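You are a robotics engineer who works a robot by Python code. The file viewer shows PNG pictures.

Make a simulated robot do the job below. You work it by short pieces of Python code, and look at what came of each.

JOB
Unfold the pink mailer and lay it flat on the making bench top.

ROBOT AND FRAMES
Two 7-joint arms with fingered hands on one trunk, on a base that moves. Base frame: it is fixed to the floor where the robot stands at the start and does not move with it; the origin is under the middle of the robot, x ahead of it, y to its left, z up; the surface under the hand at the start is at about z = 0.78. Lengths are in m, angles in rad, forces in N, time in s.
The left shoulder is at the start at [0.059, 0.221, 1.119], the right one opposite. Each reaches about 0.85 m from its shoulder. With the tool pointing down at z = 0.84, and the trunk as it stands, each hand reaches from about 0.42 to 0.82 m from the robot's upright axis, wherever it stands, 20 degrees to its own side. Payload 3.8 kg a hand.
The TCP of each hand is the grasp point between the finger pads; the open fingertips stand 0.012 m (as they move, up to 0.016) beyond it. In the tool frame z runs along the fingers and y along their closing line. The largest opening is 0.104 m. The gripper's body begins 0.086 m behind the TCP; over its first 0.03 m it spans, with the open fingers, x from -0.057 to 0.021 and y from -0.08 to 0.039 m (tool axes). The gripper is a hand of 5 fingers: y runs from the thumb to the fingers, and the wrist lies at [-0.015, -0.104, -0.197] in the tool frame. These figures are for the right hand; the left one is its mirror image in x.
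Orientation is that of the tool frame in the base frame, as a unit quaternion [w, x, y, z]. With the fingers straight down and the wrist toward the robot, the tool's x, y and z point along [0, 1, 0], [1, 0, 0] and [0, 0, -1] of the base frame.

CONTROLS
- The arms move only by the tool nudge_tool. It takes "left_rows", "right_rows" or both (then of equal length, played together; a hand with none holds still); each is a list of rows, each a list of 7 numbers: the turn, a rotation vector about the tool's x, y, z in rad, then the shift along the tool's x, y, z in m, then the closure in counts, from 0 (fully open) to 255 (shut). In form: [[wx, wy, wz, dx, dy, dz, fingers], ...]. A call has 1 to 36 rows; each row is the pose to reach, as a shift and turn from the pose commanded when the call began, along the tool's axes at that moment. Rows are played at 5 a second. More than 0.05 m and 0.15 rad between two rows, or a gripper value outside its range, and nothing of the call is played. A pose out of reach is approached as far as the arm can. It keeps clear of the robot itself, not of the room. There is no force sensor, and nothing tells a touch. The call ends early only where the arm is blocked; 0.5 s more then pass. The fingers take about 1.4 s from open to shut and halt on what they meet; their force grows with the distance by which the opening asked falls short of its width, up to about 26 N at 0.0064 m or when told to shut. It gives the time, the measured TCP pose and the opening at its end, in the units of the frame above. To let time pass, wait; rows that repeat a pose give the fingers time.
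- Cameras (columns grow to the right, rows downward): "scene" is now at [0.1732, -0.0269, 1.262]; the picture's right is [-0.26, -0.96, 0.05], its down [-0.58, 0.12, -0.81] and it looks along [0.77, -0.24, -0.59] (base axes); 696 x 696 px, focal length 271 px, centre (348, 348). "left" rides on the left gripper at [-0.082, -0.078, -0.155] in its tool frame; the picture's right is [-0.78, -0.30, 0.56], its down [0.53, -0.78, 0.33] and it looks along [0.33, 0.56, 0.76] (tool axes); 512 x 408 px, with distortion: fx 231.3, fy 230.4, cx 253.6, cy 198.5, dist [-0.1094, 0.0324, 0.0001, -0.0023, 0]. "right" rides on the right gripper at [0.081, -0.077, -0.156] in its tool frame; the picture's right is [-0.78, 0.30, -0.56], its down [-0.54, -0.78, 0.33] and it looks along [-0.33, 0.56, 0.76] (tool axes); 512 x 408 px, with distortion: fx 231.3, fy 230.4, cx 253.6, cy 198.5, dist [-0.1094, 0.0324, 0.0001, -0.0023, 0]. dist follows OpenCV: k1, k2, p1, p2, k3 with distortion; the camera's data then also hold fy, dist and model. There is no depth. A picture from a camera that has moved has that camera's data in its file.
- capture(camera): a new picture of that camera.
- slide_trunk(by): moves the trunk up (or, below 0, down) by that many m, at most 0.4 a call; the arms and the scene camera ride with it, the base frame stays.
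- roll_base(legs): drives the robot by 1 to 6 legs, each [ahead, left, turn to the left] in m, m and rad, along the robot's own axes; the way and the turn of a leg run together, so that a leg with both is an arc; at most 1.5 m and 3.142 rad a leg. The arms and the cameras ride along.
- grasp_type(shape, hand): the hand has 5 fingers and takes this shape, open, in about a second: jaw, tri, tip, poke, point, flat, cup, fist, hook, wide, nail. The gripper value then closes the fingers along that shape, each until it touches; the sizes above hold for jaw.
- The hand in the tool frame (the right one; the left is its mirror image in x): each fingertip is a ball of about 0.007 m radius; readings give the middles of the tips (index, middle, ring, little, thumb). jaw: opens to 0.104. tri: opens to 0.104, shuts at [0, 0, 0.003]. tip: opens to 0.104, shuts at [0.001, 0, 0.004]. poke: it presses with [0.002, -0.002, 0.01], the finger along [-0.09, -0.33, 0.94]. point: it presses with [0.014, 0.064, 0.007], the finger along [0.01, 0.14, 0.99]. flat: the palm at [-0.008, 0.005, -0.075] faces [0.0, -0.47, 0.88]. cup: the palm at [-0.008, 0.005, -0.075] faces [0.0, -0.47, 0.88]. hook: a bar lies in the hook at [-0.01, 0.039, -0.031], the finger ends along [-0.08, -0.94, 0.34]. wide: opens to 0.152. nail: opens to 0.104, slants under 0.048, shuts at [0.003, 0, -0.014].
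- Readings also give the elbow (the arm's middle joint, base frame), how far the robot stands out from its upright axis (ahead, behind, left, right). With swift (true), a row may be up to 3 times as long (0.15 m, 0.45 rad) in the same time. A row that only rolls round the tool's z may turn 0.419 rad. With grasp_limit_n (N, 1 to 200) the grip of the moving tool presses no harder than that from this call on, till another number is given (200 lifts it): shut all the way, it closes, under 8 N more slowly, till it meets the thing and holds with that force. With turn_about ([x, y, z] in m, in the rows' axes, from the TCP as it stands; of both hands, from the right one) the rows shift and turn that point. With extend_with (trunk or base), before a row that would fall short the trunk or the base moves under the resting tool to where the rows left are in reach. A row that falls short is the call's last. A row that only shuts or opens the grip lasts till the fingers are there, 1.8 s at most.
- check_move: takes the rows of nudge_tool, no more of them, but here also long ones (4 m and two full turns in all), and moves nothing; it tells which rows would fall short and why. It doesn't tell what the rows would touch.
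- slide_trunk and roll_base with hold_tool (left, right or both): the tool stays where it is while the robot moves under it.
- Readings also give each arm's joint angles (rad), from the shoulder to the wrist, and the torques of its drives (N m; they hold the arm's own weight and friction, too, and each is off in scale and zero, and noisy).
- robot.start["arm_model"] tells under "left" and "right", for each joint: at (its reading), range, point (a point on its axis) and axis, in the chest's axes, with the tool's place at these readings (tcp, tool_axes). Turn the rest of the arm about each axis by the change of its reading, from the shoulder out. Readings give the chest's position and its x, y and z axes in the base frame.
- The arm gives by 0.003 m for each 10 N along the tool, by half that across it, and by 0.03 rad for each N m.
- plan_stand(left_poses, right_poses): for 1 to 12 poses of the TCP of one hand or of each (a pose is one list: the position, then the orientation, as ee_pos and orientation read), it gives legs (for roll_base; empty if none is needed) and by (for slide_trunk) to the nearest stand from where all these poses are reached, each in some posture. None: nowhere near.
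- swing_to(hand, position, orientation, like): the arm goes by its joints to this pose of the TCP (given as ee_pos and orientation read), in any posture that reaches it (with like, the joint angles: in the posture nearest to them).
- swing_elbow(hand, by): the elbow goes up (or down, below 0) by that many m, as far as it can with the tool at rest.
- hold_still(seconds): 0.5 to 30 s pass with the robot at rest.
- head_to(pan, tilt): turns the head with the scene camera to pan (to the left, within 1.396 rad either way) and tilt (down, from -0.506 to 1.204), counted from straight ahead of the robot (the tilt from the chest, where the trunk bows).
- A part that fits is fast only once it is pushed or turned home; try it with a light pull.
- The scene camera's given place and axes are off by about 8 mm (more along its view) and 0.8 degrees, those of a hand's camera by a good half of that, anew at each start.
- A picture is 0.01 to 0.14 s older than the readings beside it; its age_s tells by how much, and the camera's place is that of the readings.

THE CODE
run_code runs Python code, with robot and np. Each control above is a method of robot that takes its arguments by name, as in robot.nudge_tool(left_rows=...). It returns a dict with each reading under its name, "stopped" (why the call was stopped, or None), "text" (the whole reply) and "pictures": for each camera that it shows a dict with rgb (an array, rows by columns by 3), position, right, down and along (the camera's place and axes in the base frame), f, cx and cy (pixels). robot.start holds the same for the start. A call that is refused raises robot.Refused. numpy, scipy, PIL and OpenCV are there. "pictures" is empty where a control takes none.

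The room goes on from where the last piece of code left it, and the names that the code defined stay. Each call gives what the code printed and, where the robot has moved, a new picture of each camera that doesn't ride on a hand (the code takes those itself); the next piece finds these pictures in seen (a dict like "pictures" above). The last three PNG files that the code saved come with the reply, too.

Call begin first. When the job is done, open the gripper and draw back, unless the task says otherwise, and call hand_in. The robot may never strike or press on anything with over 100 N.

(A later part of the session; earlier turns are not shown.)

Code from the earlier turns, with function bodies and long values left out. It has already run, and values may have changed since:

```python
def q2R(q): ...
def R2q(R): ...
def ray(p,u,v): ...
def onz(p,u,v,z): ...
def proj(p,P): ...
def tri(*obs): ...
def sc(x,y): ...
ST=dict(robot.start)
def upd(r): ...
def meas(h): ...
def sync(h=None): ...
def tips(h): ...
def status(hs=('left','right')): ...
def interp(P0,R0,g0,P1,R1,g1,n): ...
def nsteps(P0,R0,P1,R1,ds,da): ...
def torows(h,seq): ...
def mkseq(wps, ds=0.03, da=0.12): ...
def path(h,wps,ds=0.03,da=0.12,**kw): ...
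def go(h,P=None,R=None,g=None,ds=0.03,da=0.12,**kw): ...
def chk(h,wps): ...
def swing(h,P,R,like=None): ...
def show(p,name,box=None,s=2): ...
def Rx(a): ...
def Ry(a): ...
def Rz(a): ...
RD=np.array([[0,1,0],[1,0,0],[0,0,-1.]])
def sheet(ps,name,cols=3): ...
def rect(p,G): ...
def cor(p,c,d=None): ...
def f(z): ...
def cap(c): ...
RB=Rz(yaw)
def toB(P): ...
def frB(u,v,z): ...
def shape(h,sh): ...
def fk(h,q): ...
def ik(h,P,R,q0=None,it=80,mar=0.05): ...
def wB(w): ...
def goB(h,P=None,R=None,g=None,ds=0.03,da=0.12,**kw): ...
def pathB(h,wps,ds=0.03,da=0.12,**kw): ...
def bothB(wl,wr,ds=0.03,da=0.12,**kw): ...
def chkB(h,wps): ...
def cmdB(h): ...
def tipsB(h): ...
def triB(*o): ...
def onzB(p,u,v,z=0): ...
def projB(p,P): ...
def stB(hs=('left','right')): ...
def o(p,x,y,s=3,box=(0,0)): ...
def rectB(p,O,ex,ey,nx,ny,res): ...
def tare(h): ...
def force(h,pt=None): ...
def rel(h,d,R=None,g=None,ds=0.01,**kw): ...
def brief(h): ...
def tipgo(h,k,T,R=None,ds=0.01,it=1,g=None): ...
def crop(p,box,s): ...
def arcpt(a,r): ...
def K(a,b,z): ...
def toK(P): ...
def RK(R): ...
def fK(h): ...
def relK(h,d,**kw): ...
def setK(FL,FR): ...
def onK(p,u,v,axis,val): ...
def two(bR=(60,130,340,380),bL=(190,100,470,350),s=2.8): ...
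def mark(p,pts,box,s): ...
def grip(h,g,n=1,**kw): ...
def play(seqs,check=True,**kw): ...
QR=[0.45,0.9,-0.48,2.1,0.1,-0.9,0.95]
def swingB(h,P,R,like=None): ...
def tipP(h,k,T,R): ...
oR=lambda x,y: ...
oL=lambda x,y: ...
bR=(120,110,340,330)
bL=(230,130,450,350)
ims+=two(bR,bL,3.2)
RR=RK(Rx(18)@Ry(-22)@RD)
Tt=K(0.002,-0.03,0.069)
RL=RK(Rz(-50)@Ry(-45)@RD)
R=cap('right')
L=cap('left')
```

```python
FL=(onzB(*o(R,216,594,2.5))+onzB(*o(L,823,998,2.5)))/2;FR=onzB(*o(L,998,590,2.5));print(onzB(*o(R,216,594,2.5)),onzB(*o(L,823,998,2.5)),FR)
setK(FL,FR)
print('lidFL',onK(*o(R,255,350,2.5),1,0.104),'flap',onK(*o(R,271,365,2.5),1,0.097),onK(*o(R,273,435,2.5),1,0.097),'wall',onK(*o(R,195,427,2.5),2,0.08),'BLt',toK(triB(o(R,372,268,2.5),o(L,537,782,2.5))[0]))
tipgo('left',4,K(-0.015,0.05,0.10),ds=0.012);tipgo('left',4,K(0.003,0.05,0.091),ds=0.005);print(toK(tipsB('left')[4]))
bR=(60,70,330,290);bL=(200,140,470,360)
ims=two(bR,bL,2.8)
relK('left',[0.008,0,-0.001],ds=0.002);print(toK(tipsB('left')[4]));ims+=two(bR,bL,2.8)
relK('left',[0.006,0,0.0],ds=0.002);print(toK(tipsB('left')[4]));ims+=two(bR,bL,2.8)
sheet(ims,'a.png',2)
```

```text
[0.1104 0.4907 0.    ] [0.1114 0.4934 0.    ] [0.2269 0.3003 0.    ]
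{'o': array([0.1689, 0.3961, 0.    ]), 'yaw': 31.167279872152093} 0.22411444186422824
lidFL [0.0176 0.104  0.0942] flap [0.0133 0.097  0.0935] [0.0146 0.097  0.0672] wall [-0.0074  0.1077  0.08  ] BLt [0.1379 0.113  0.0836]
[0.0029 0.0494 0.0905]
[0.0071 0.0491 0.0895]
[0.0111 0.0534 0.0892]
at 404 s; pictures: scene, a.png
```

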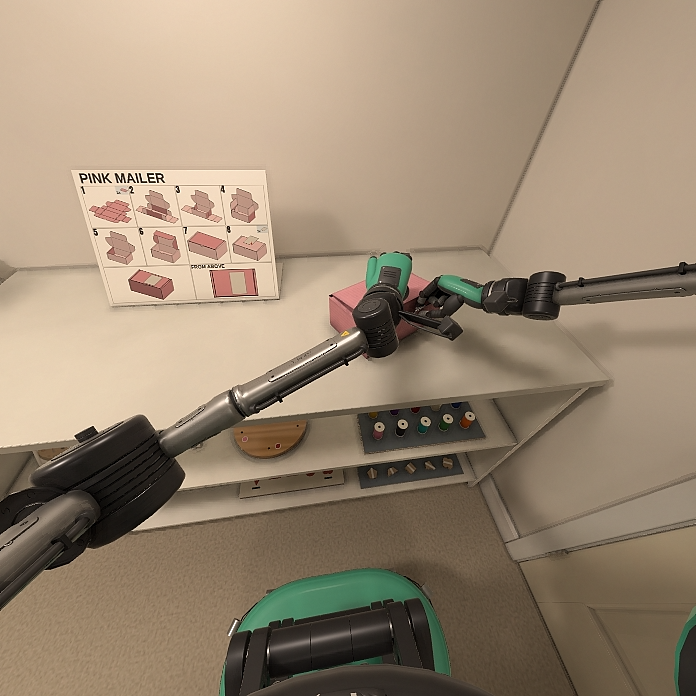

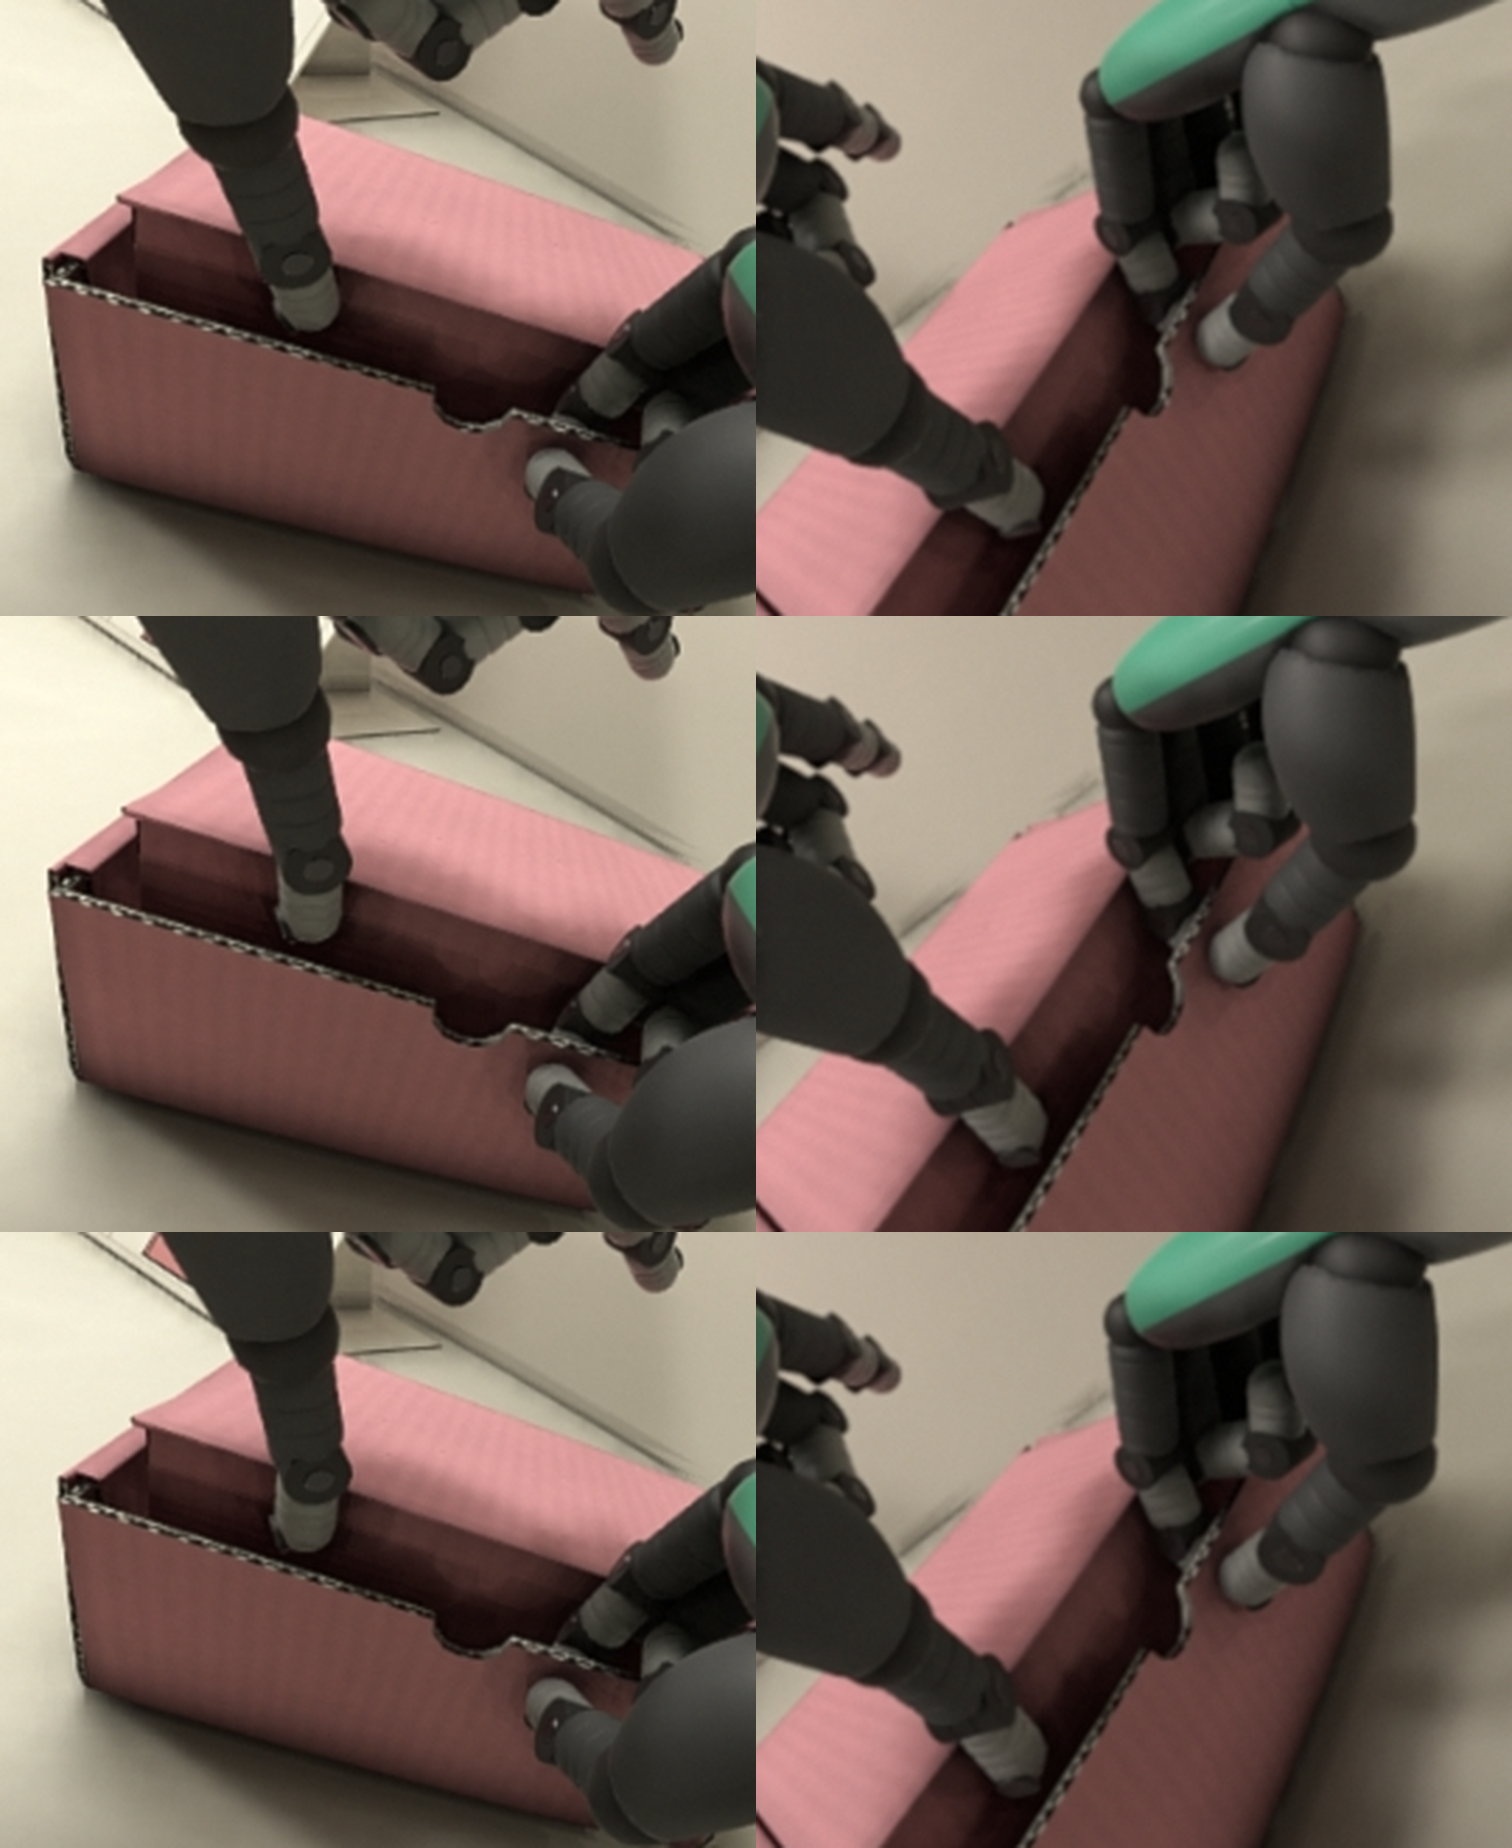

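```python
ims=[]
for d in([0.001,0,0.006],[0.002,0,0.008],[0.003,0,0.008]):
    relK('left',d,ds=0.003);print(toK(tipsB('left')[4]));ims+=two(bR,bL,2.8)
sheet(ims,'a.png',2)
```

```text
[0.0125 0.0551 0.0938]
[0.0152 0.0546 0.103 ]
[0.0231 0.0499 0.1119]
at 411 s; pictures: scene, a.png
```

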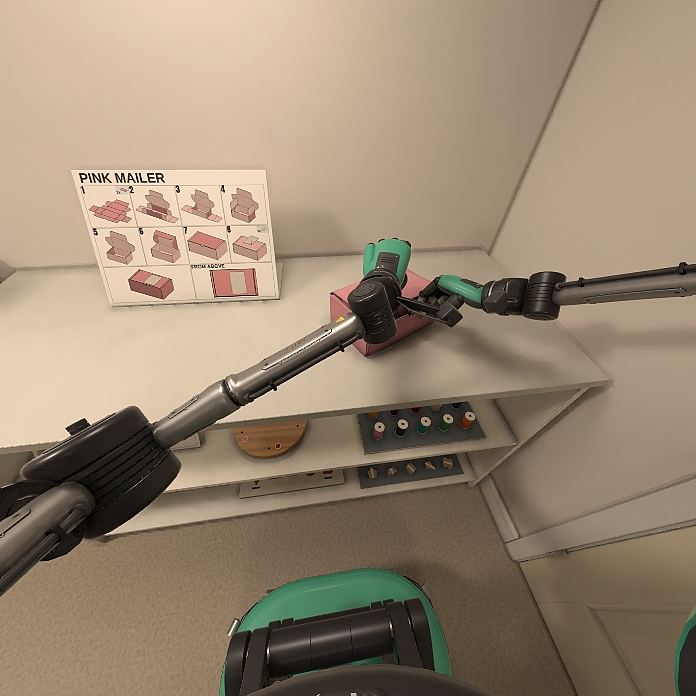

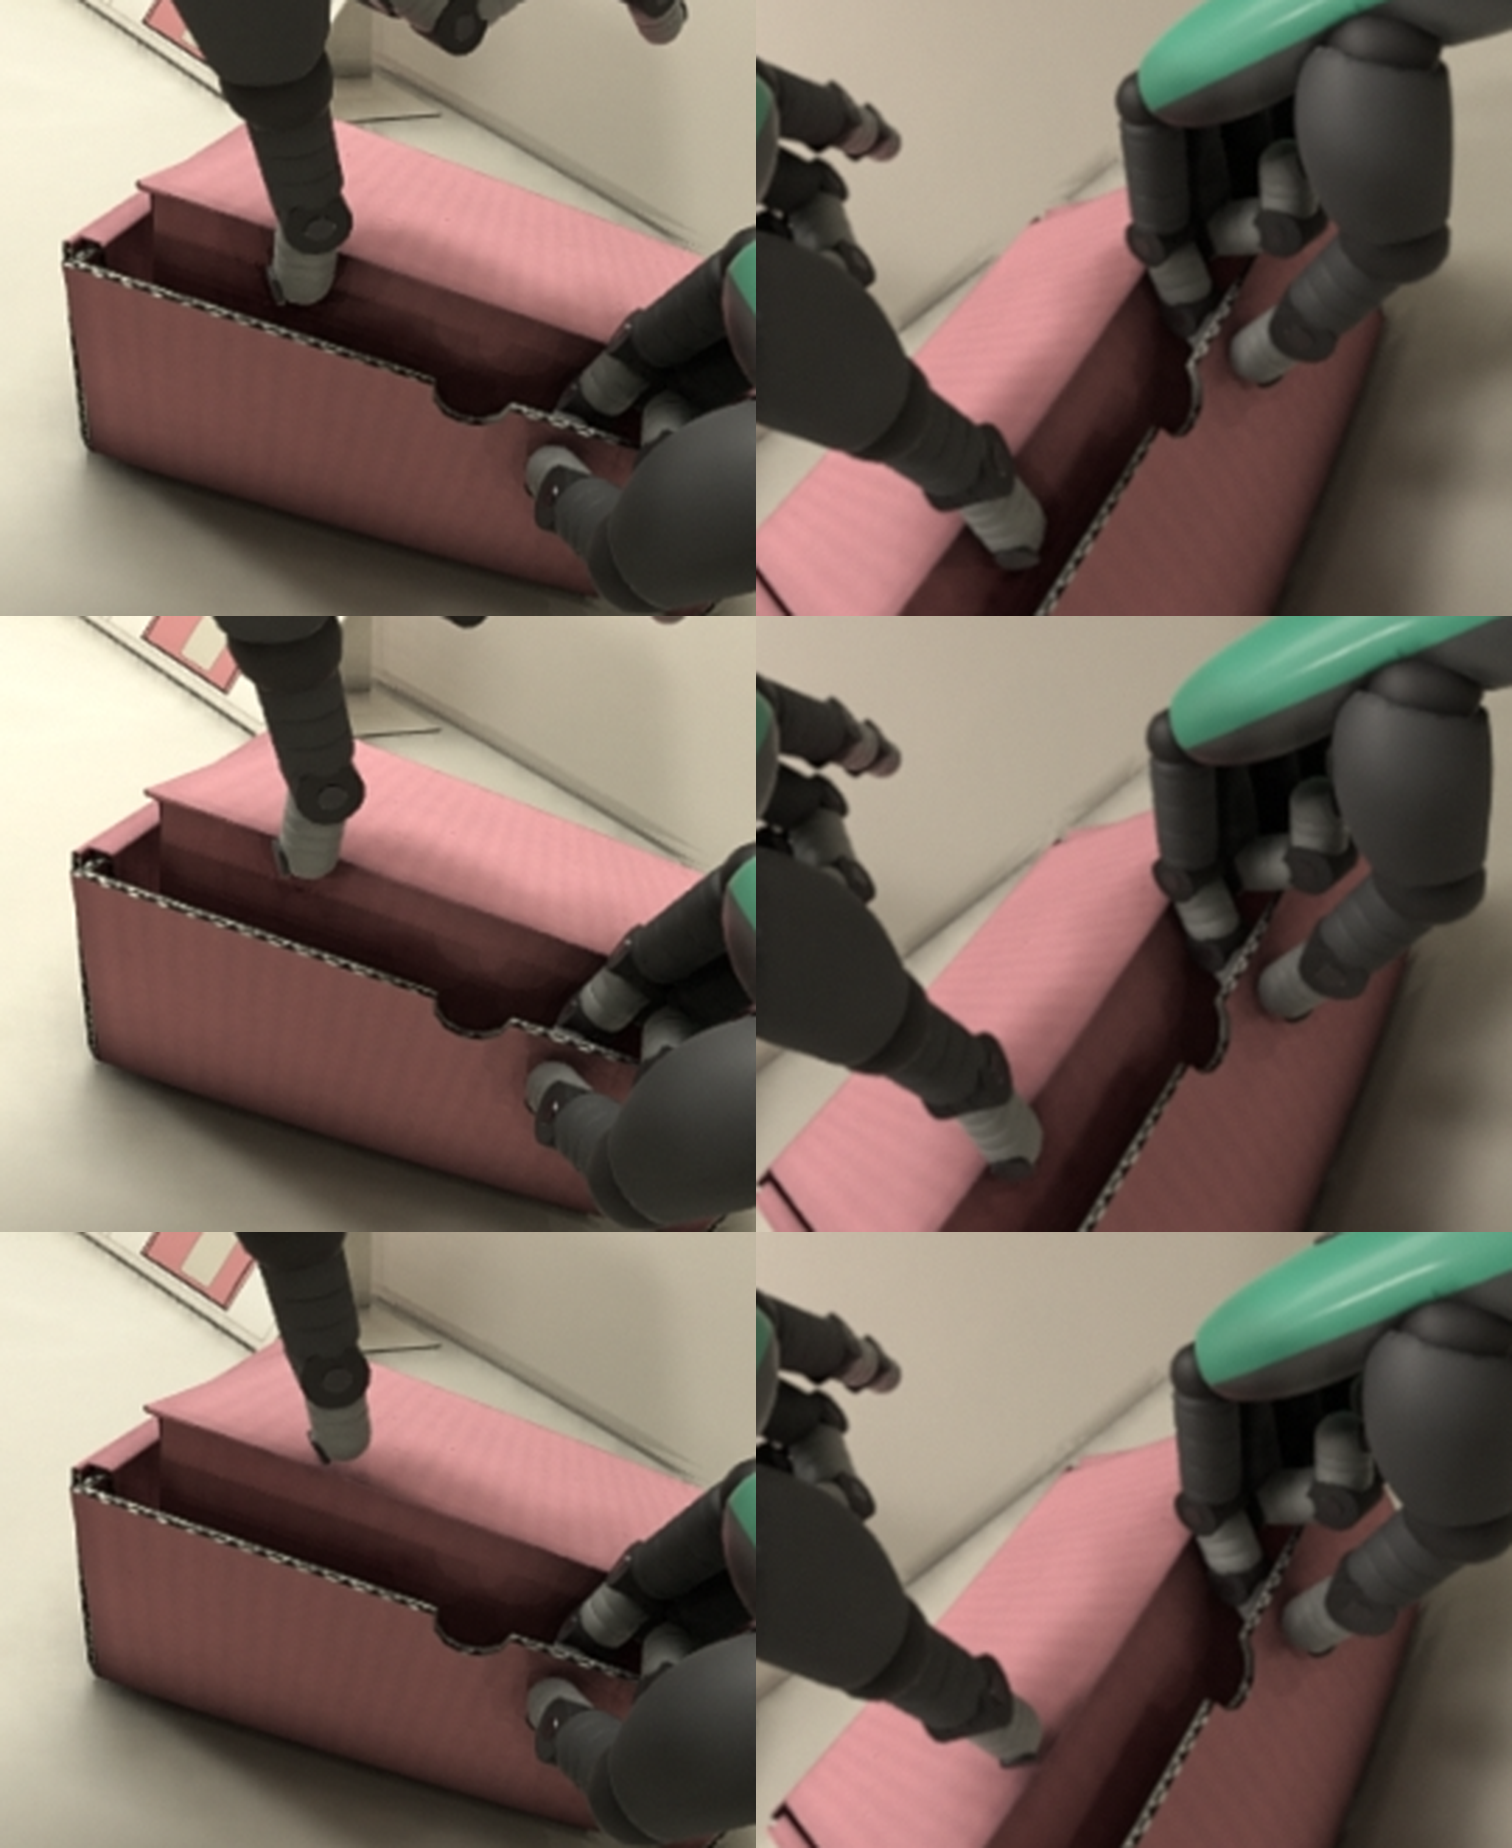

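```python
relK('left',[-0.03,0.04,0.03],ds=0.015);goB('left',[0.10,0.68,0.15],Rz(-5)@Rx(-20)@Ry(-10)@RD)
relK('right',[0,0,0.008],ds=0.003)
Pc,Rc=cmdB('right');print(Pc)
goB('right',[0.108,0.44,Pc[2]],Rz(-29)@Rc,ds=0.008,da=0.04);stB(['right'])
R=cap('right');L=cap('left');show(R,'r.png',s=2.5);show(L,'l.png',s=2.5)
```

```text
[0.1709 0.3674 0.0671]
right P [0.1129 0.437  0.0677] err [ 0.0049 -0.003   0.0006] aerr [-0.001 -0.005 -0.004] w 0.0158 idx [0.1216 0.4371 0.0696] thumb [0.1104 0.4381 0.0692] 
   q [-1.124, 1.995, 0.866, 2.201, 0.096, -0.789, 2.065] tq [7.49, 2.09, 6.54, 0.68, -0.82, -0.22, -0.08] elb [-0.2326  0.1428  0.3458]
at 422 s; pictures: scene, r.png, l.png
```

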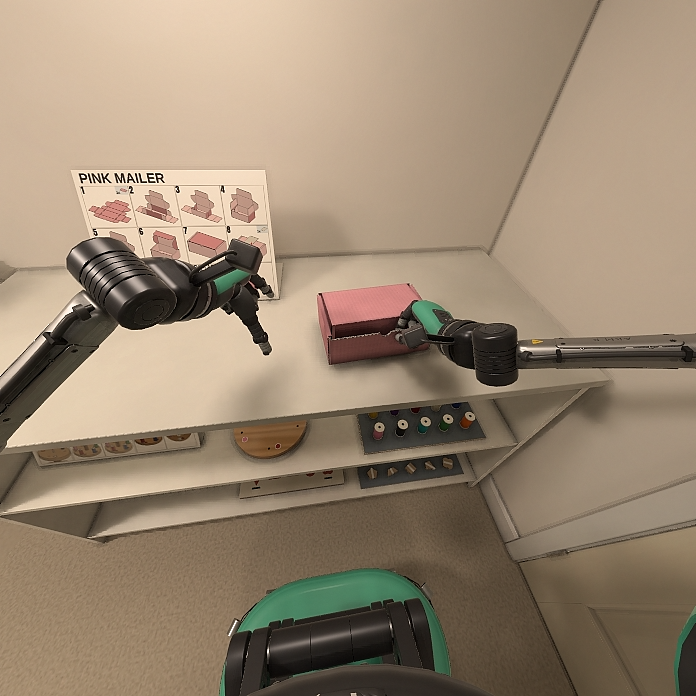

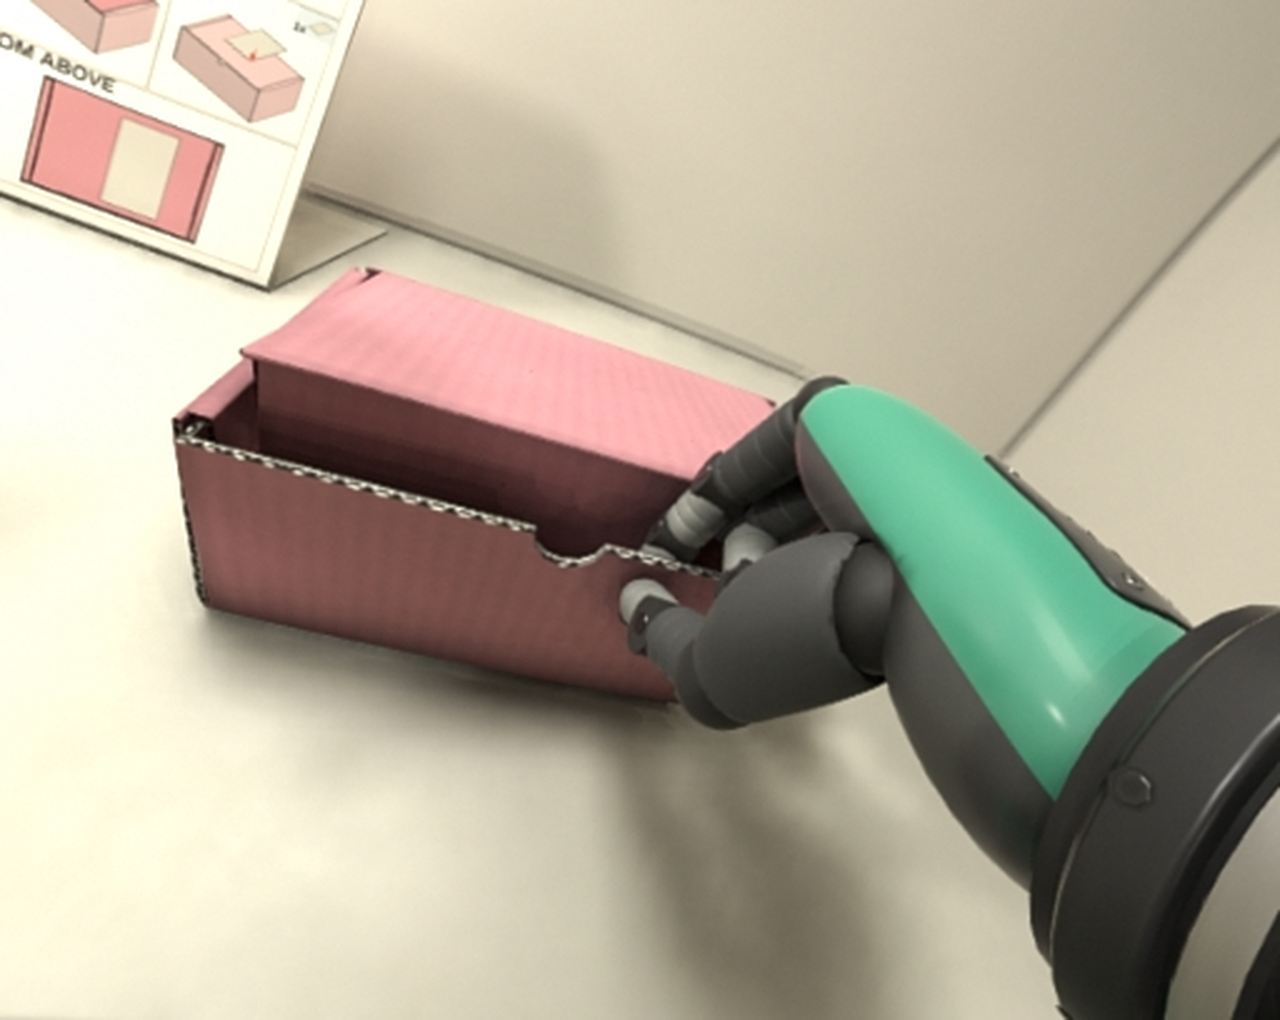

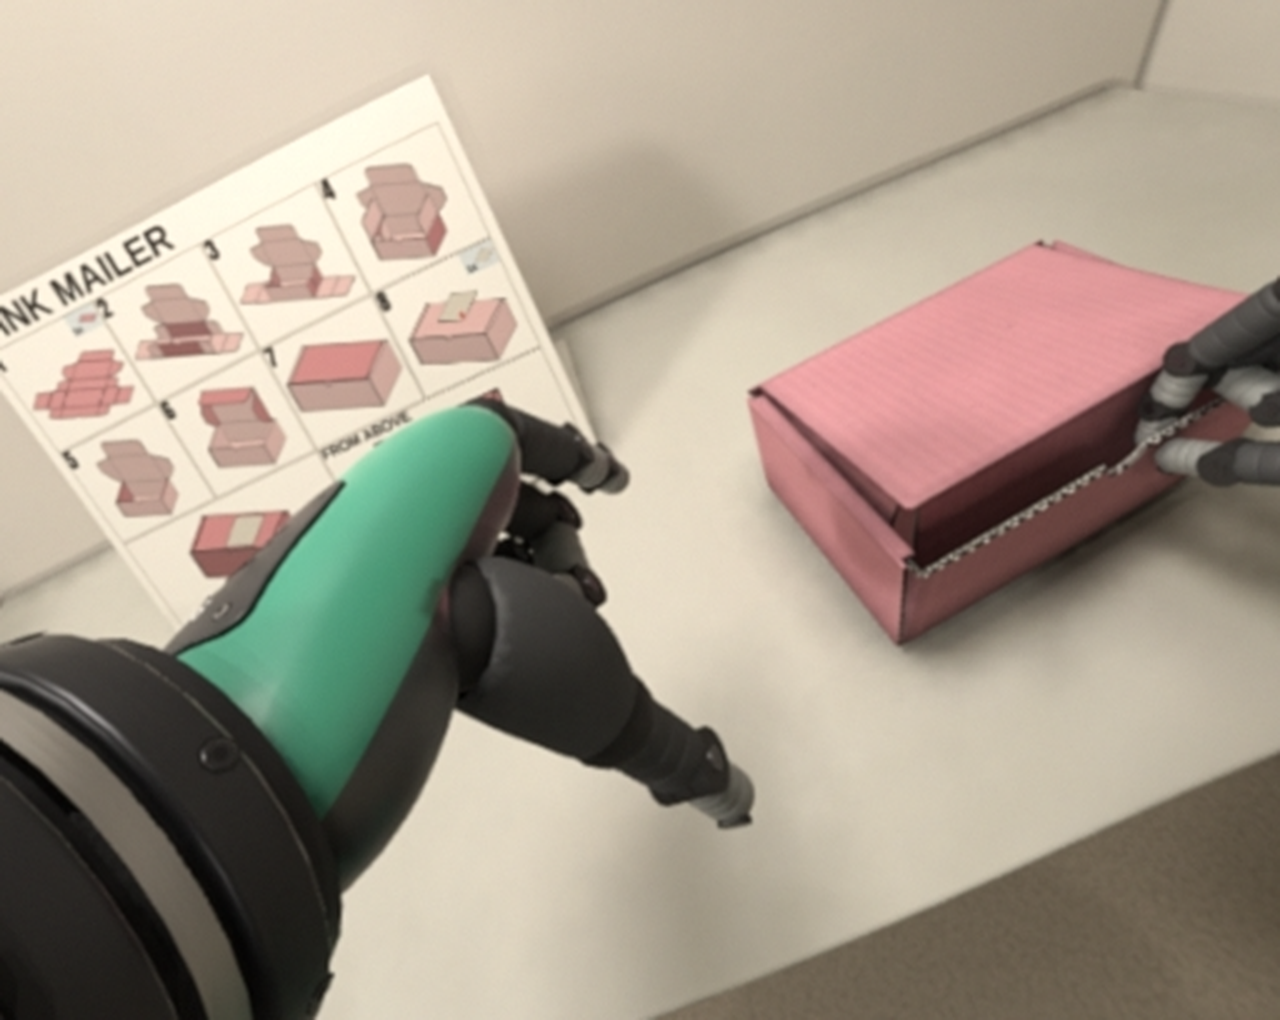

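```python
FL=(onzB(*o(R,207,606,2.5))+onzB(*o(L,899,644,2.5)))/2;print(onzB(*o(R,207,606,2.5)),onzB(*o(L,899,644,2.5)))
BLt=triB(o(R,356,269,2.5),o(L,749,399,2.5))[0];BRt=onzB(*o(L,1057,240,2.5),0.082);print(BLt,BRt,onzB(*o(L,749,399,2.5),0.082))
d=(BLt-BRt)*[1,1,0];d/=np.linalg.norm(d);setK(FL,FL-0.23*d);print(toK(BLt),toK(onzB(*o(L,769,484,2.5))))
print('lidFL',toK(triB(o(R,241,352,2.5),o(L,905,510,2.5))[0]),'wallFLt',toK(triB(o(R,177,440,2.5),o(L,917,575,2.5))[0]),'spine',toK(triB(o(R,208,418,2.5),o(L,915,554,2.5))[0]))
RL=RK(Rz(4.5)@Rx(-20)@RD)
tipgo('left',4,K(0.006,0.112,0.125),RL,ds=0.02);tipgo('left',4,K(0.006,0.106,0.096),RL,ds=0.006,it=2);print(toK(tipsB('left'))[[0,4]])
R=cap('right');L=cap('left');bR=(20,70,200,250);bL=(200,160,380,340)
pts=[(tipsB('left')[0],0.007),(tipsB('left')[4],0.008)]
sheet([mark(R,pts,bR,4.4),mark(L,pts,bL,4.4)],'a.png',2)
```

```text
[0.1113 0.5791 0.    ] [0.1122 0.5801 0.    ]
[0.2527 0.5923 0.0803] [0.2688 0.3632 0.082 ] [0.2508 0.5928 0.082 ]
{'o': array([0.1198, 0.4649, 0.    ]), 'yaw': 4.006361253463513} 0.22999999999999995
[0.1415 0.1178 0.0803] [0.1411 0.1174 0.    ]
lidFL [0.015  0.1059 0.0987] wallFLt [-0.0047  0.1136  0.0783] spine [0.0027 0.1092 0.0824]
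[[0.1236 0.1161 0.0953]
 [0.0067 0.1079 0.0959]]
at 429 s; pictures: scene, a.png
```

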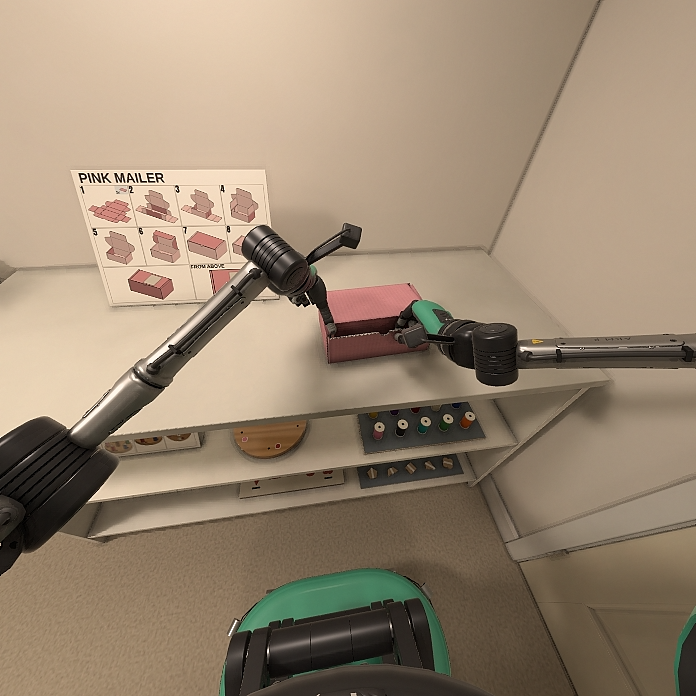

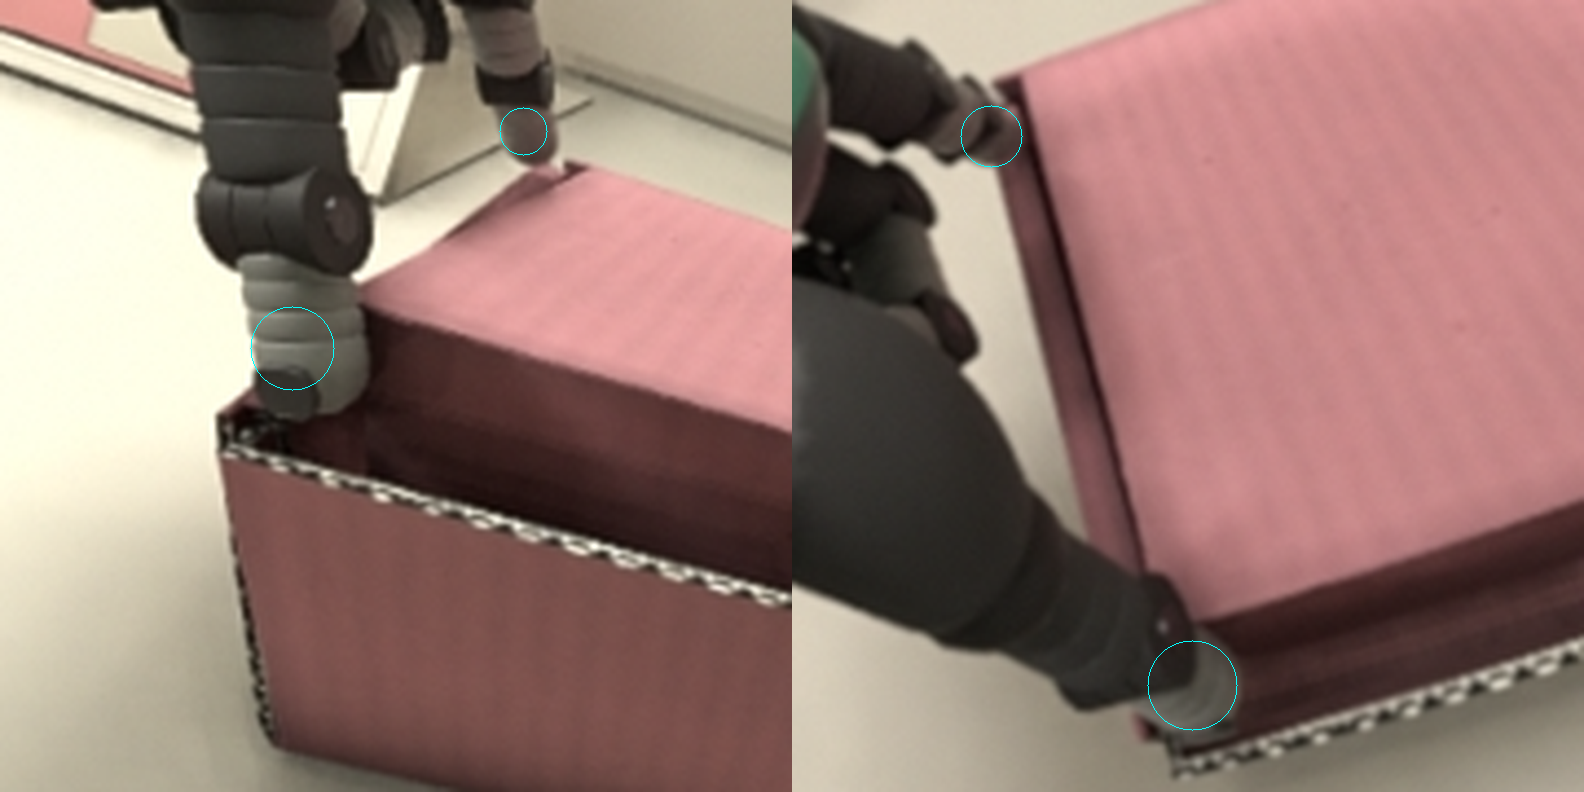

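```python
relK('left',[0,0.0005,-0.004],ds=0.003);tare('left')
for i in range(3):
    relK('left',[0,0.0005,-0.006],ds=0.003);print(toK(tipsB('left'))[[0,4]].ravel(),fK('left'))
ims=two(bR,bL,4)
Pc,Rc=cmdB('right')
goB('right',Pc-Rc@np.array([0,0.006,0]),g=215,ds=0.002);grip('right',215,2)
relK('right',[-0.001,0,0.03],ds=0.005);relK('right',[-0.03,-0.02,0.04],ds=0.015)
ims+=two((20,70,330,380),bL,2.3)[:1]+two(bR,bL,4)[1:];sheet(ims,'a.png',2);print(toK(tipsB('left'))[[0,4]].ravel(),fK('left'))
```

```text
[0.1248 0.1156 0.0881 0.0019 0.1076 0.0892] [-0.1 -0.8 -5.4]
[ 0.1231  0.1164  0.087  -0.0008  0.1097  0.0885] [-0.8 -0.3 -9.9]
[ 0.1229  0.1165  0.087  -0.0001  0.1093  0.087 ] [ -1.2  -2.1 -17.1]
[0.1222 0.1159 0.0878 0.0001 0.1104 0.0868] [ -1.8  -1.3 -15.3]
at 443 s; pictures: scene, a.png
```

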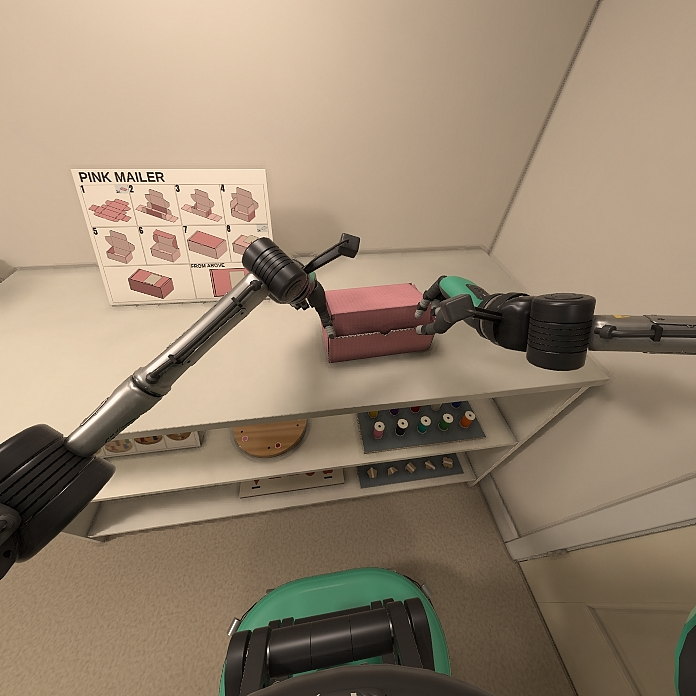

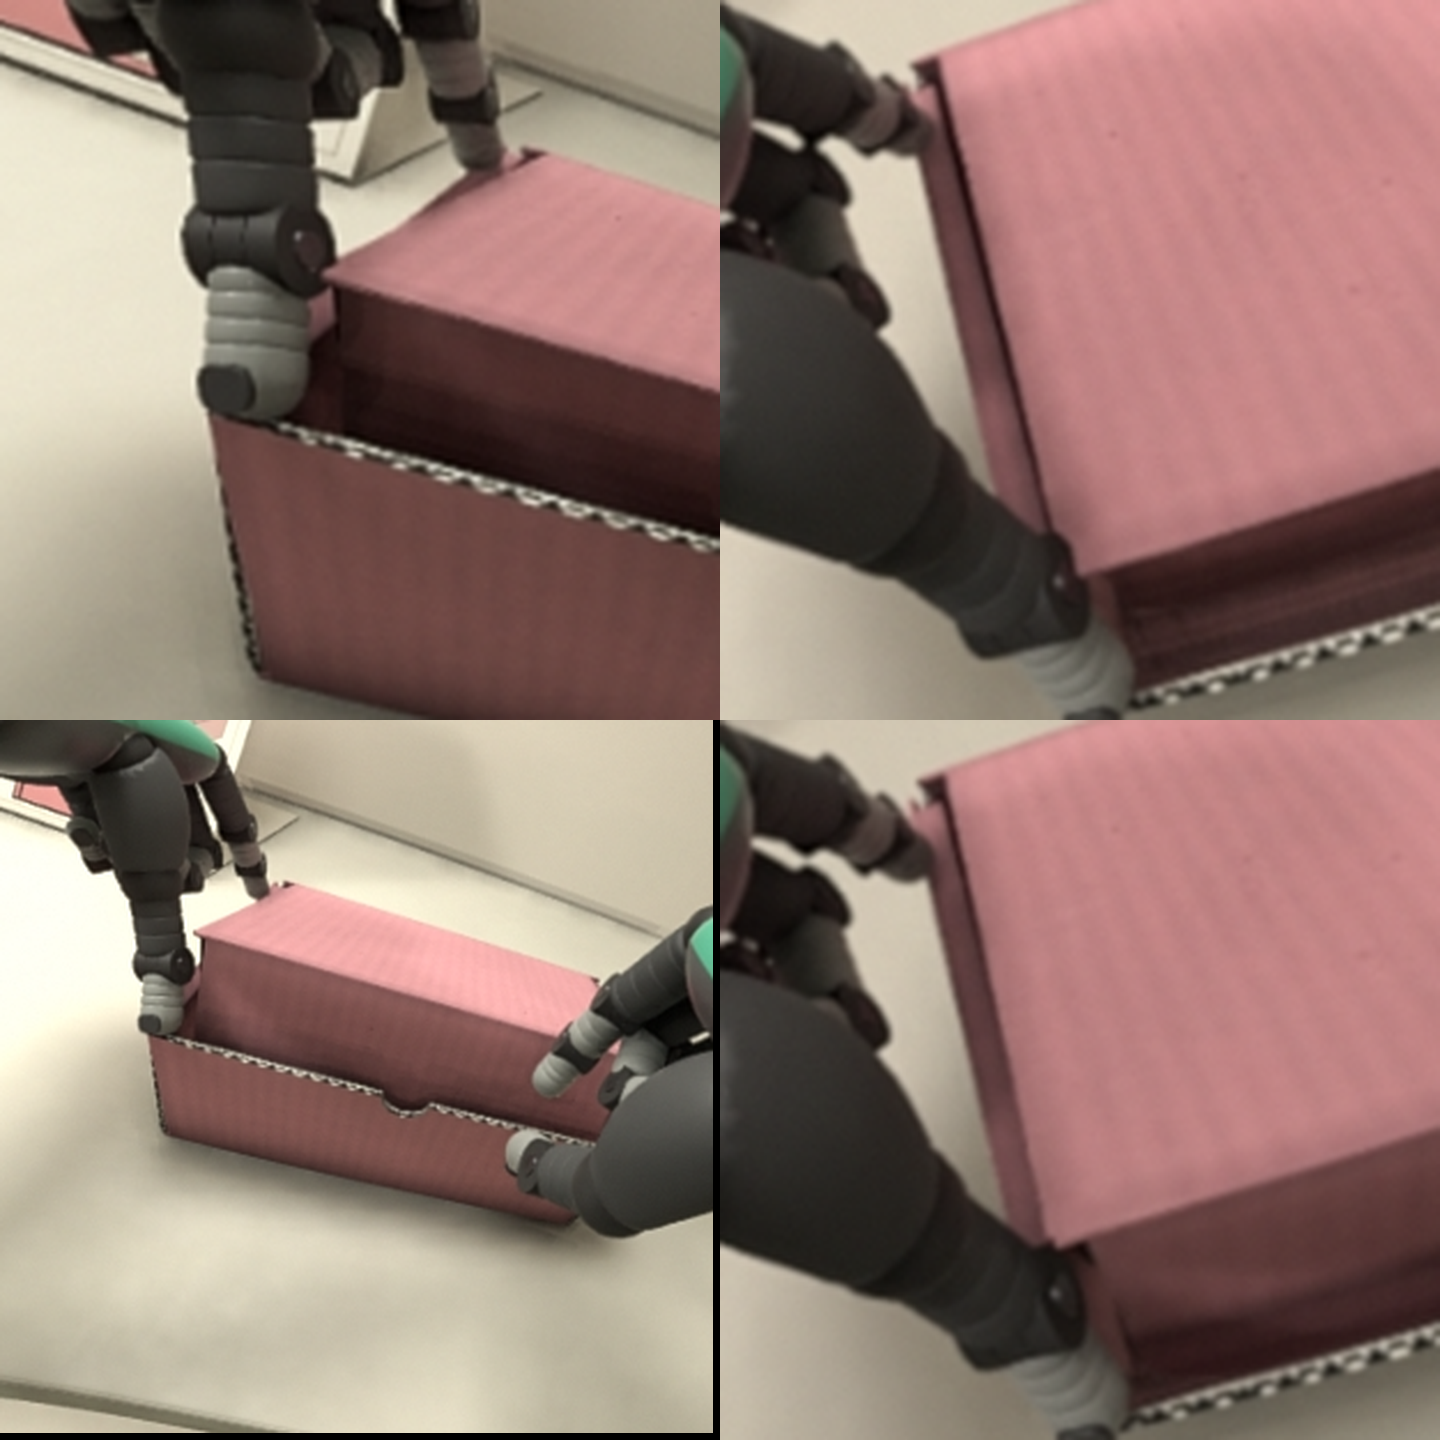

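```python
RR=RK(Rz(12)@Ry(-48)@RD)
Pt=K(-0.05,-0.02,0.16)
q,e,pts=ik('right',frB(*Pt),RB@RR,QR);print(q,e,toB(pts[3]))
print(chkB('right',[(Pt,RR),(K(0.05,0.02,0.13),RR),(K(0.07,0.02,0.2),RR)]))
print(robot.swing_to.__doc__)
R=cap('right');L=cap('left');show(R,'r.png',s=2.5);show(L,'l.png',s=2.5)
```

```text
[ 0.0059  1.0971 -0.1737  2.4582 -0.2065 -0.603   1.1868] 0.0002489862734888595 [-0.3697  0.1405  0.1846]
every row is in reach
None
at 446 s; pictures: scene, r.png, l.png
```

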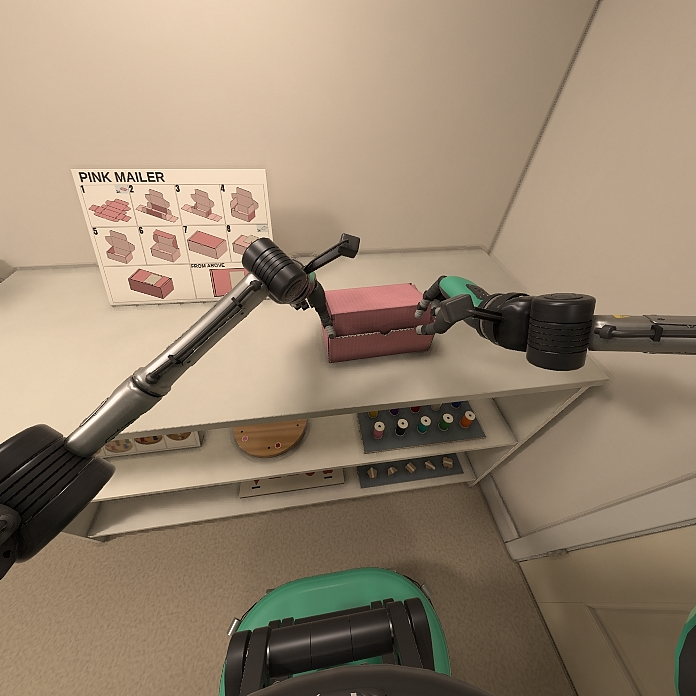

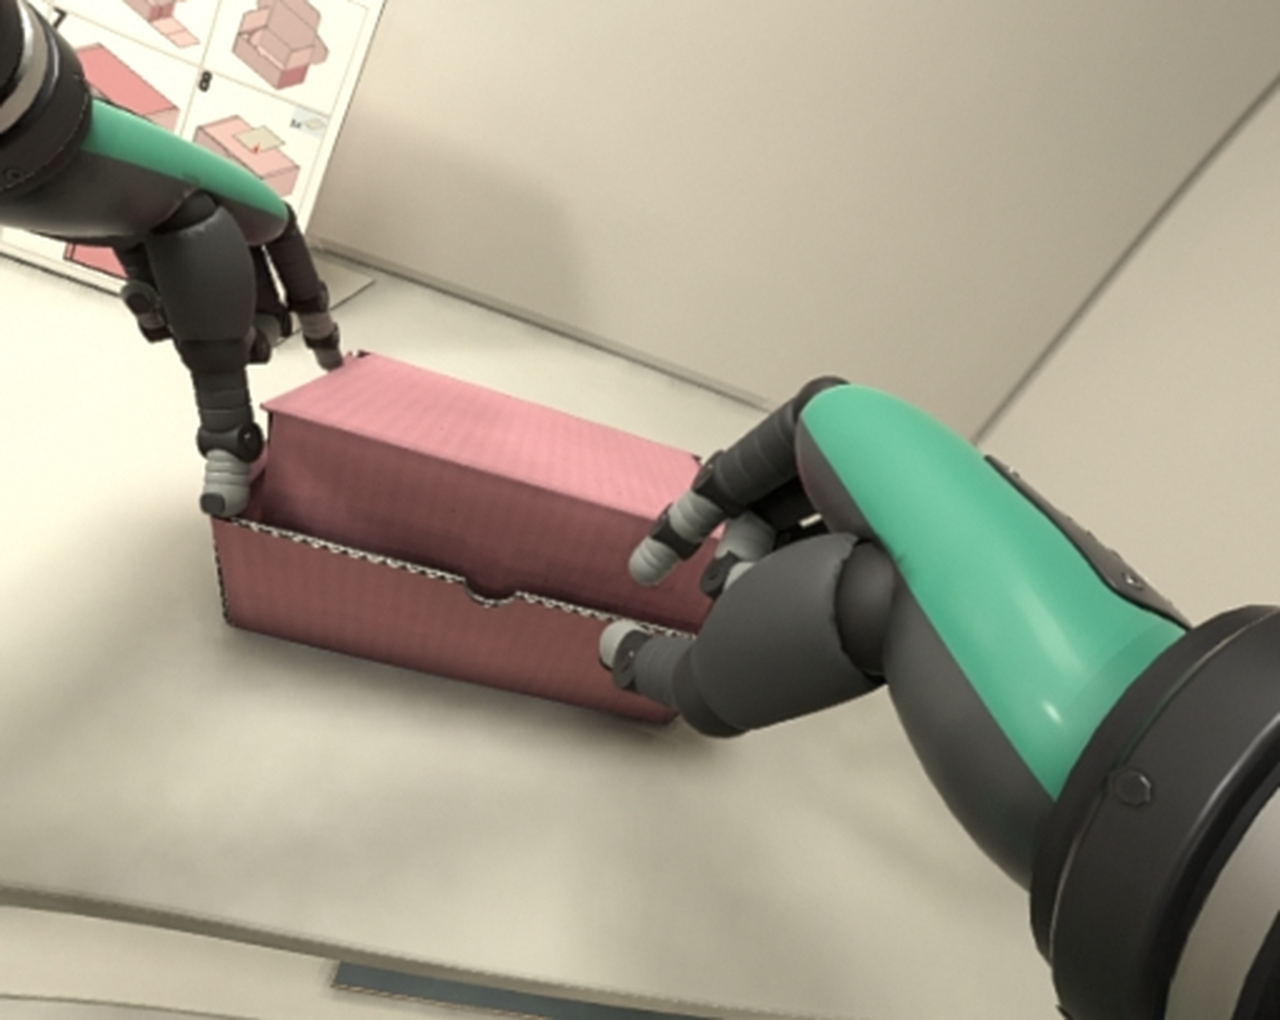

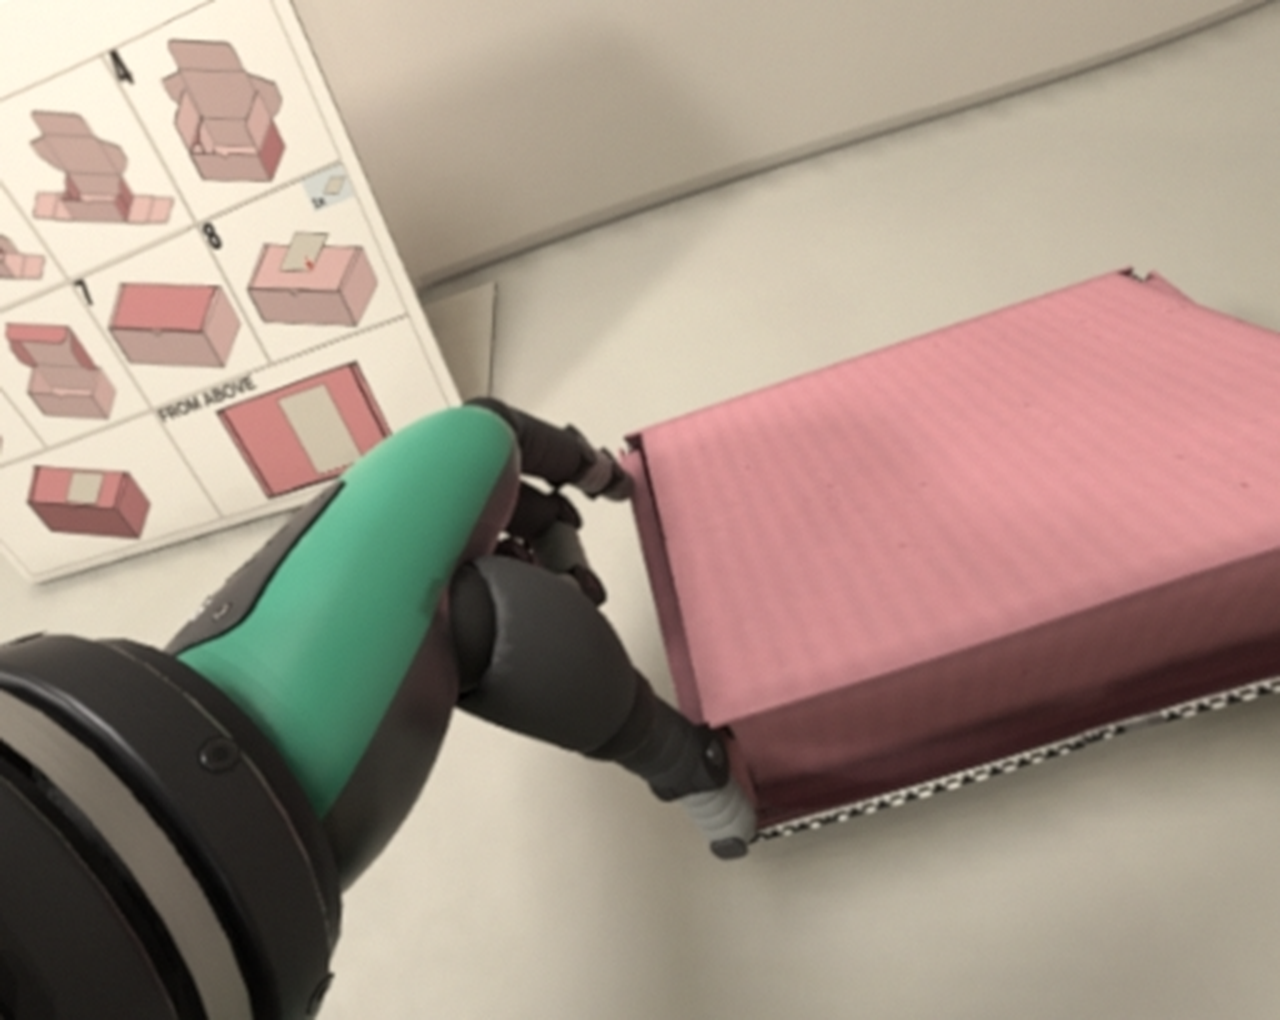

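```python
print('lidFL',toK(triB(o(R,261,405,2.5),o(L,704,725,2.5))[0]),'flap',onK(*o(R,268,420,2.5),1,0.099),onK(*o(R,265,500,2.5),1,0.099))
goB('right',K(-0.01,-0.02,0.16),RR,g=0,ds=0.015,da=0.1);grip('right',0,2)
tipgo('right',4,K(-0.015,0.005,0.10),ds=0.012);tipgo('right',4,K(0.001,0.003,0.087),ds=0.004,it=2);print(toK(tipsB('right')[4]));stB(['right'])
bR=(0,130,380,408);bL=(132,100,512,378)
ims=two(bR,bL,2)
for d in([0.007,0,0.001],[0.005,0,0.002]):
    relK('right',d,ds=0.002);print(toK(tipsB('right')[4]),ST['right_fingertips'][4]);ims+=two(bR,bL,2)
sheet(ims,'a.png',2)
```

```text
lidFL [0.0186 0.1056 0.1208] flap [0.0149 0.099  0.1183] [0.0109 0.099  0.0806]
[0.0028 0.0013 0.0872]
right P [0.1595 0.4773 0.1315] err [ 0.0034 -0.0014 -0.0007] aerr [-0.002  0.006 -0.002] w 0.0945 idx [0.1985 0.488  0.1722] thumb [0.1225 0.4664 0.0872] 
   q [-0.984, 2.236, 0.656, 2.114, -0.496, -0.935, 2.3] tq [9.63, 1.26, 7.2, -2.04, -1.1, -1.15, -0.07] elb [-0.1827  0.1798  0.3839]
[0.0086 0.0001 0.0883] [0.0005, -0.0587, 0.0007]
[0.012  0.     0.0902] [-0.0005, -0.0587, 0.0008]
at 458 s; pictures: scene, a.png
```

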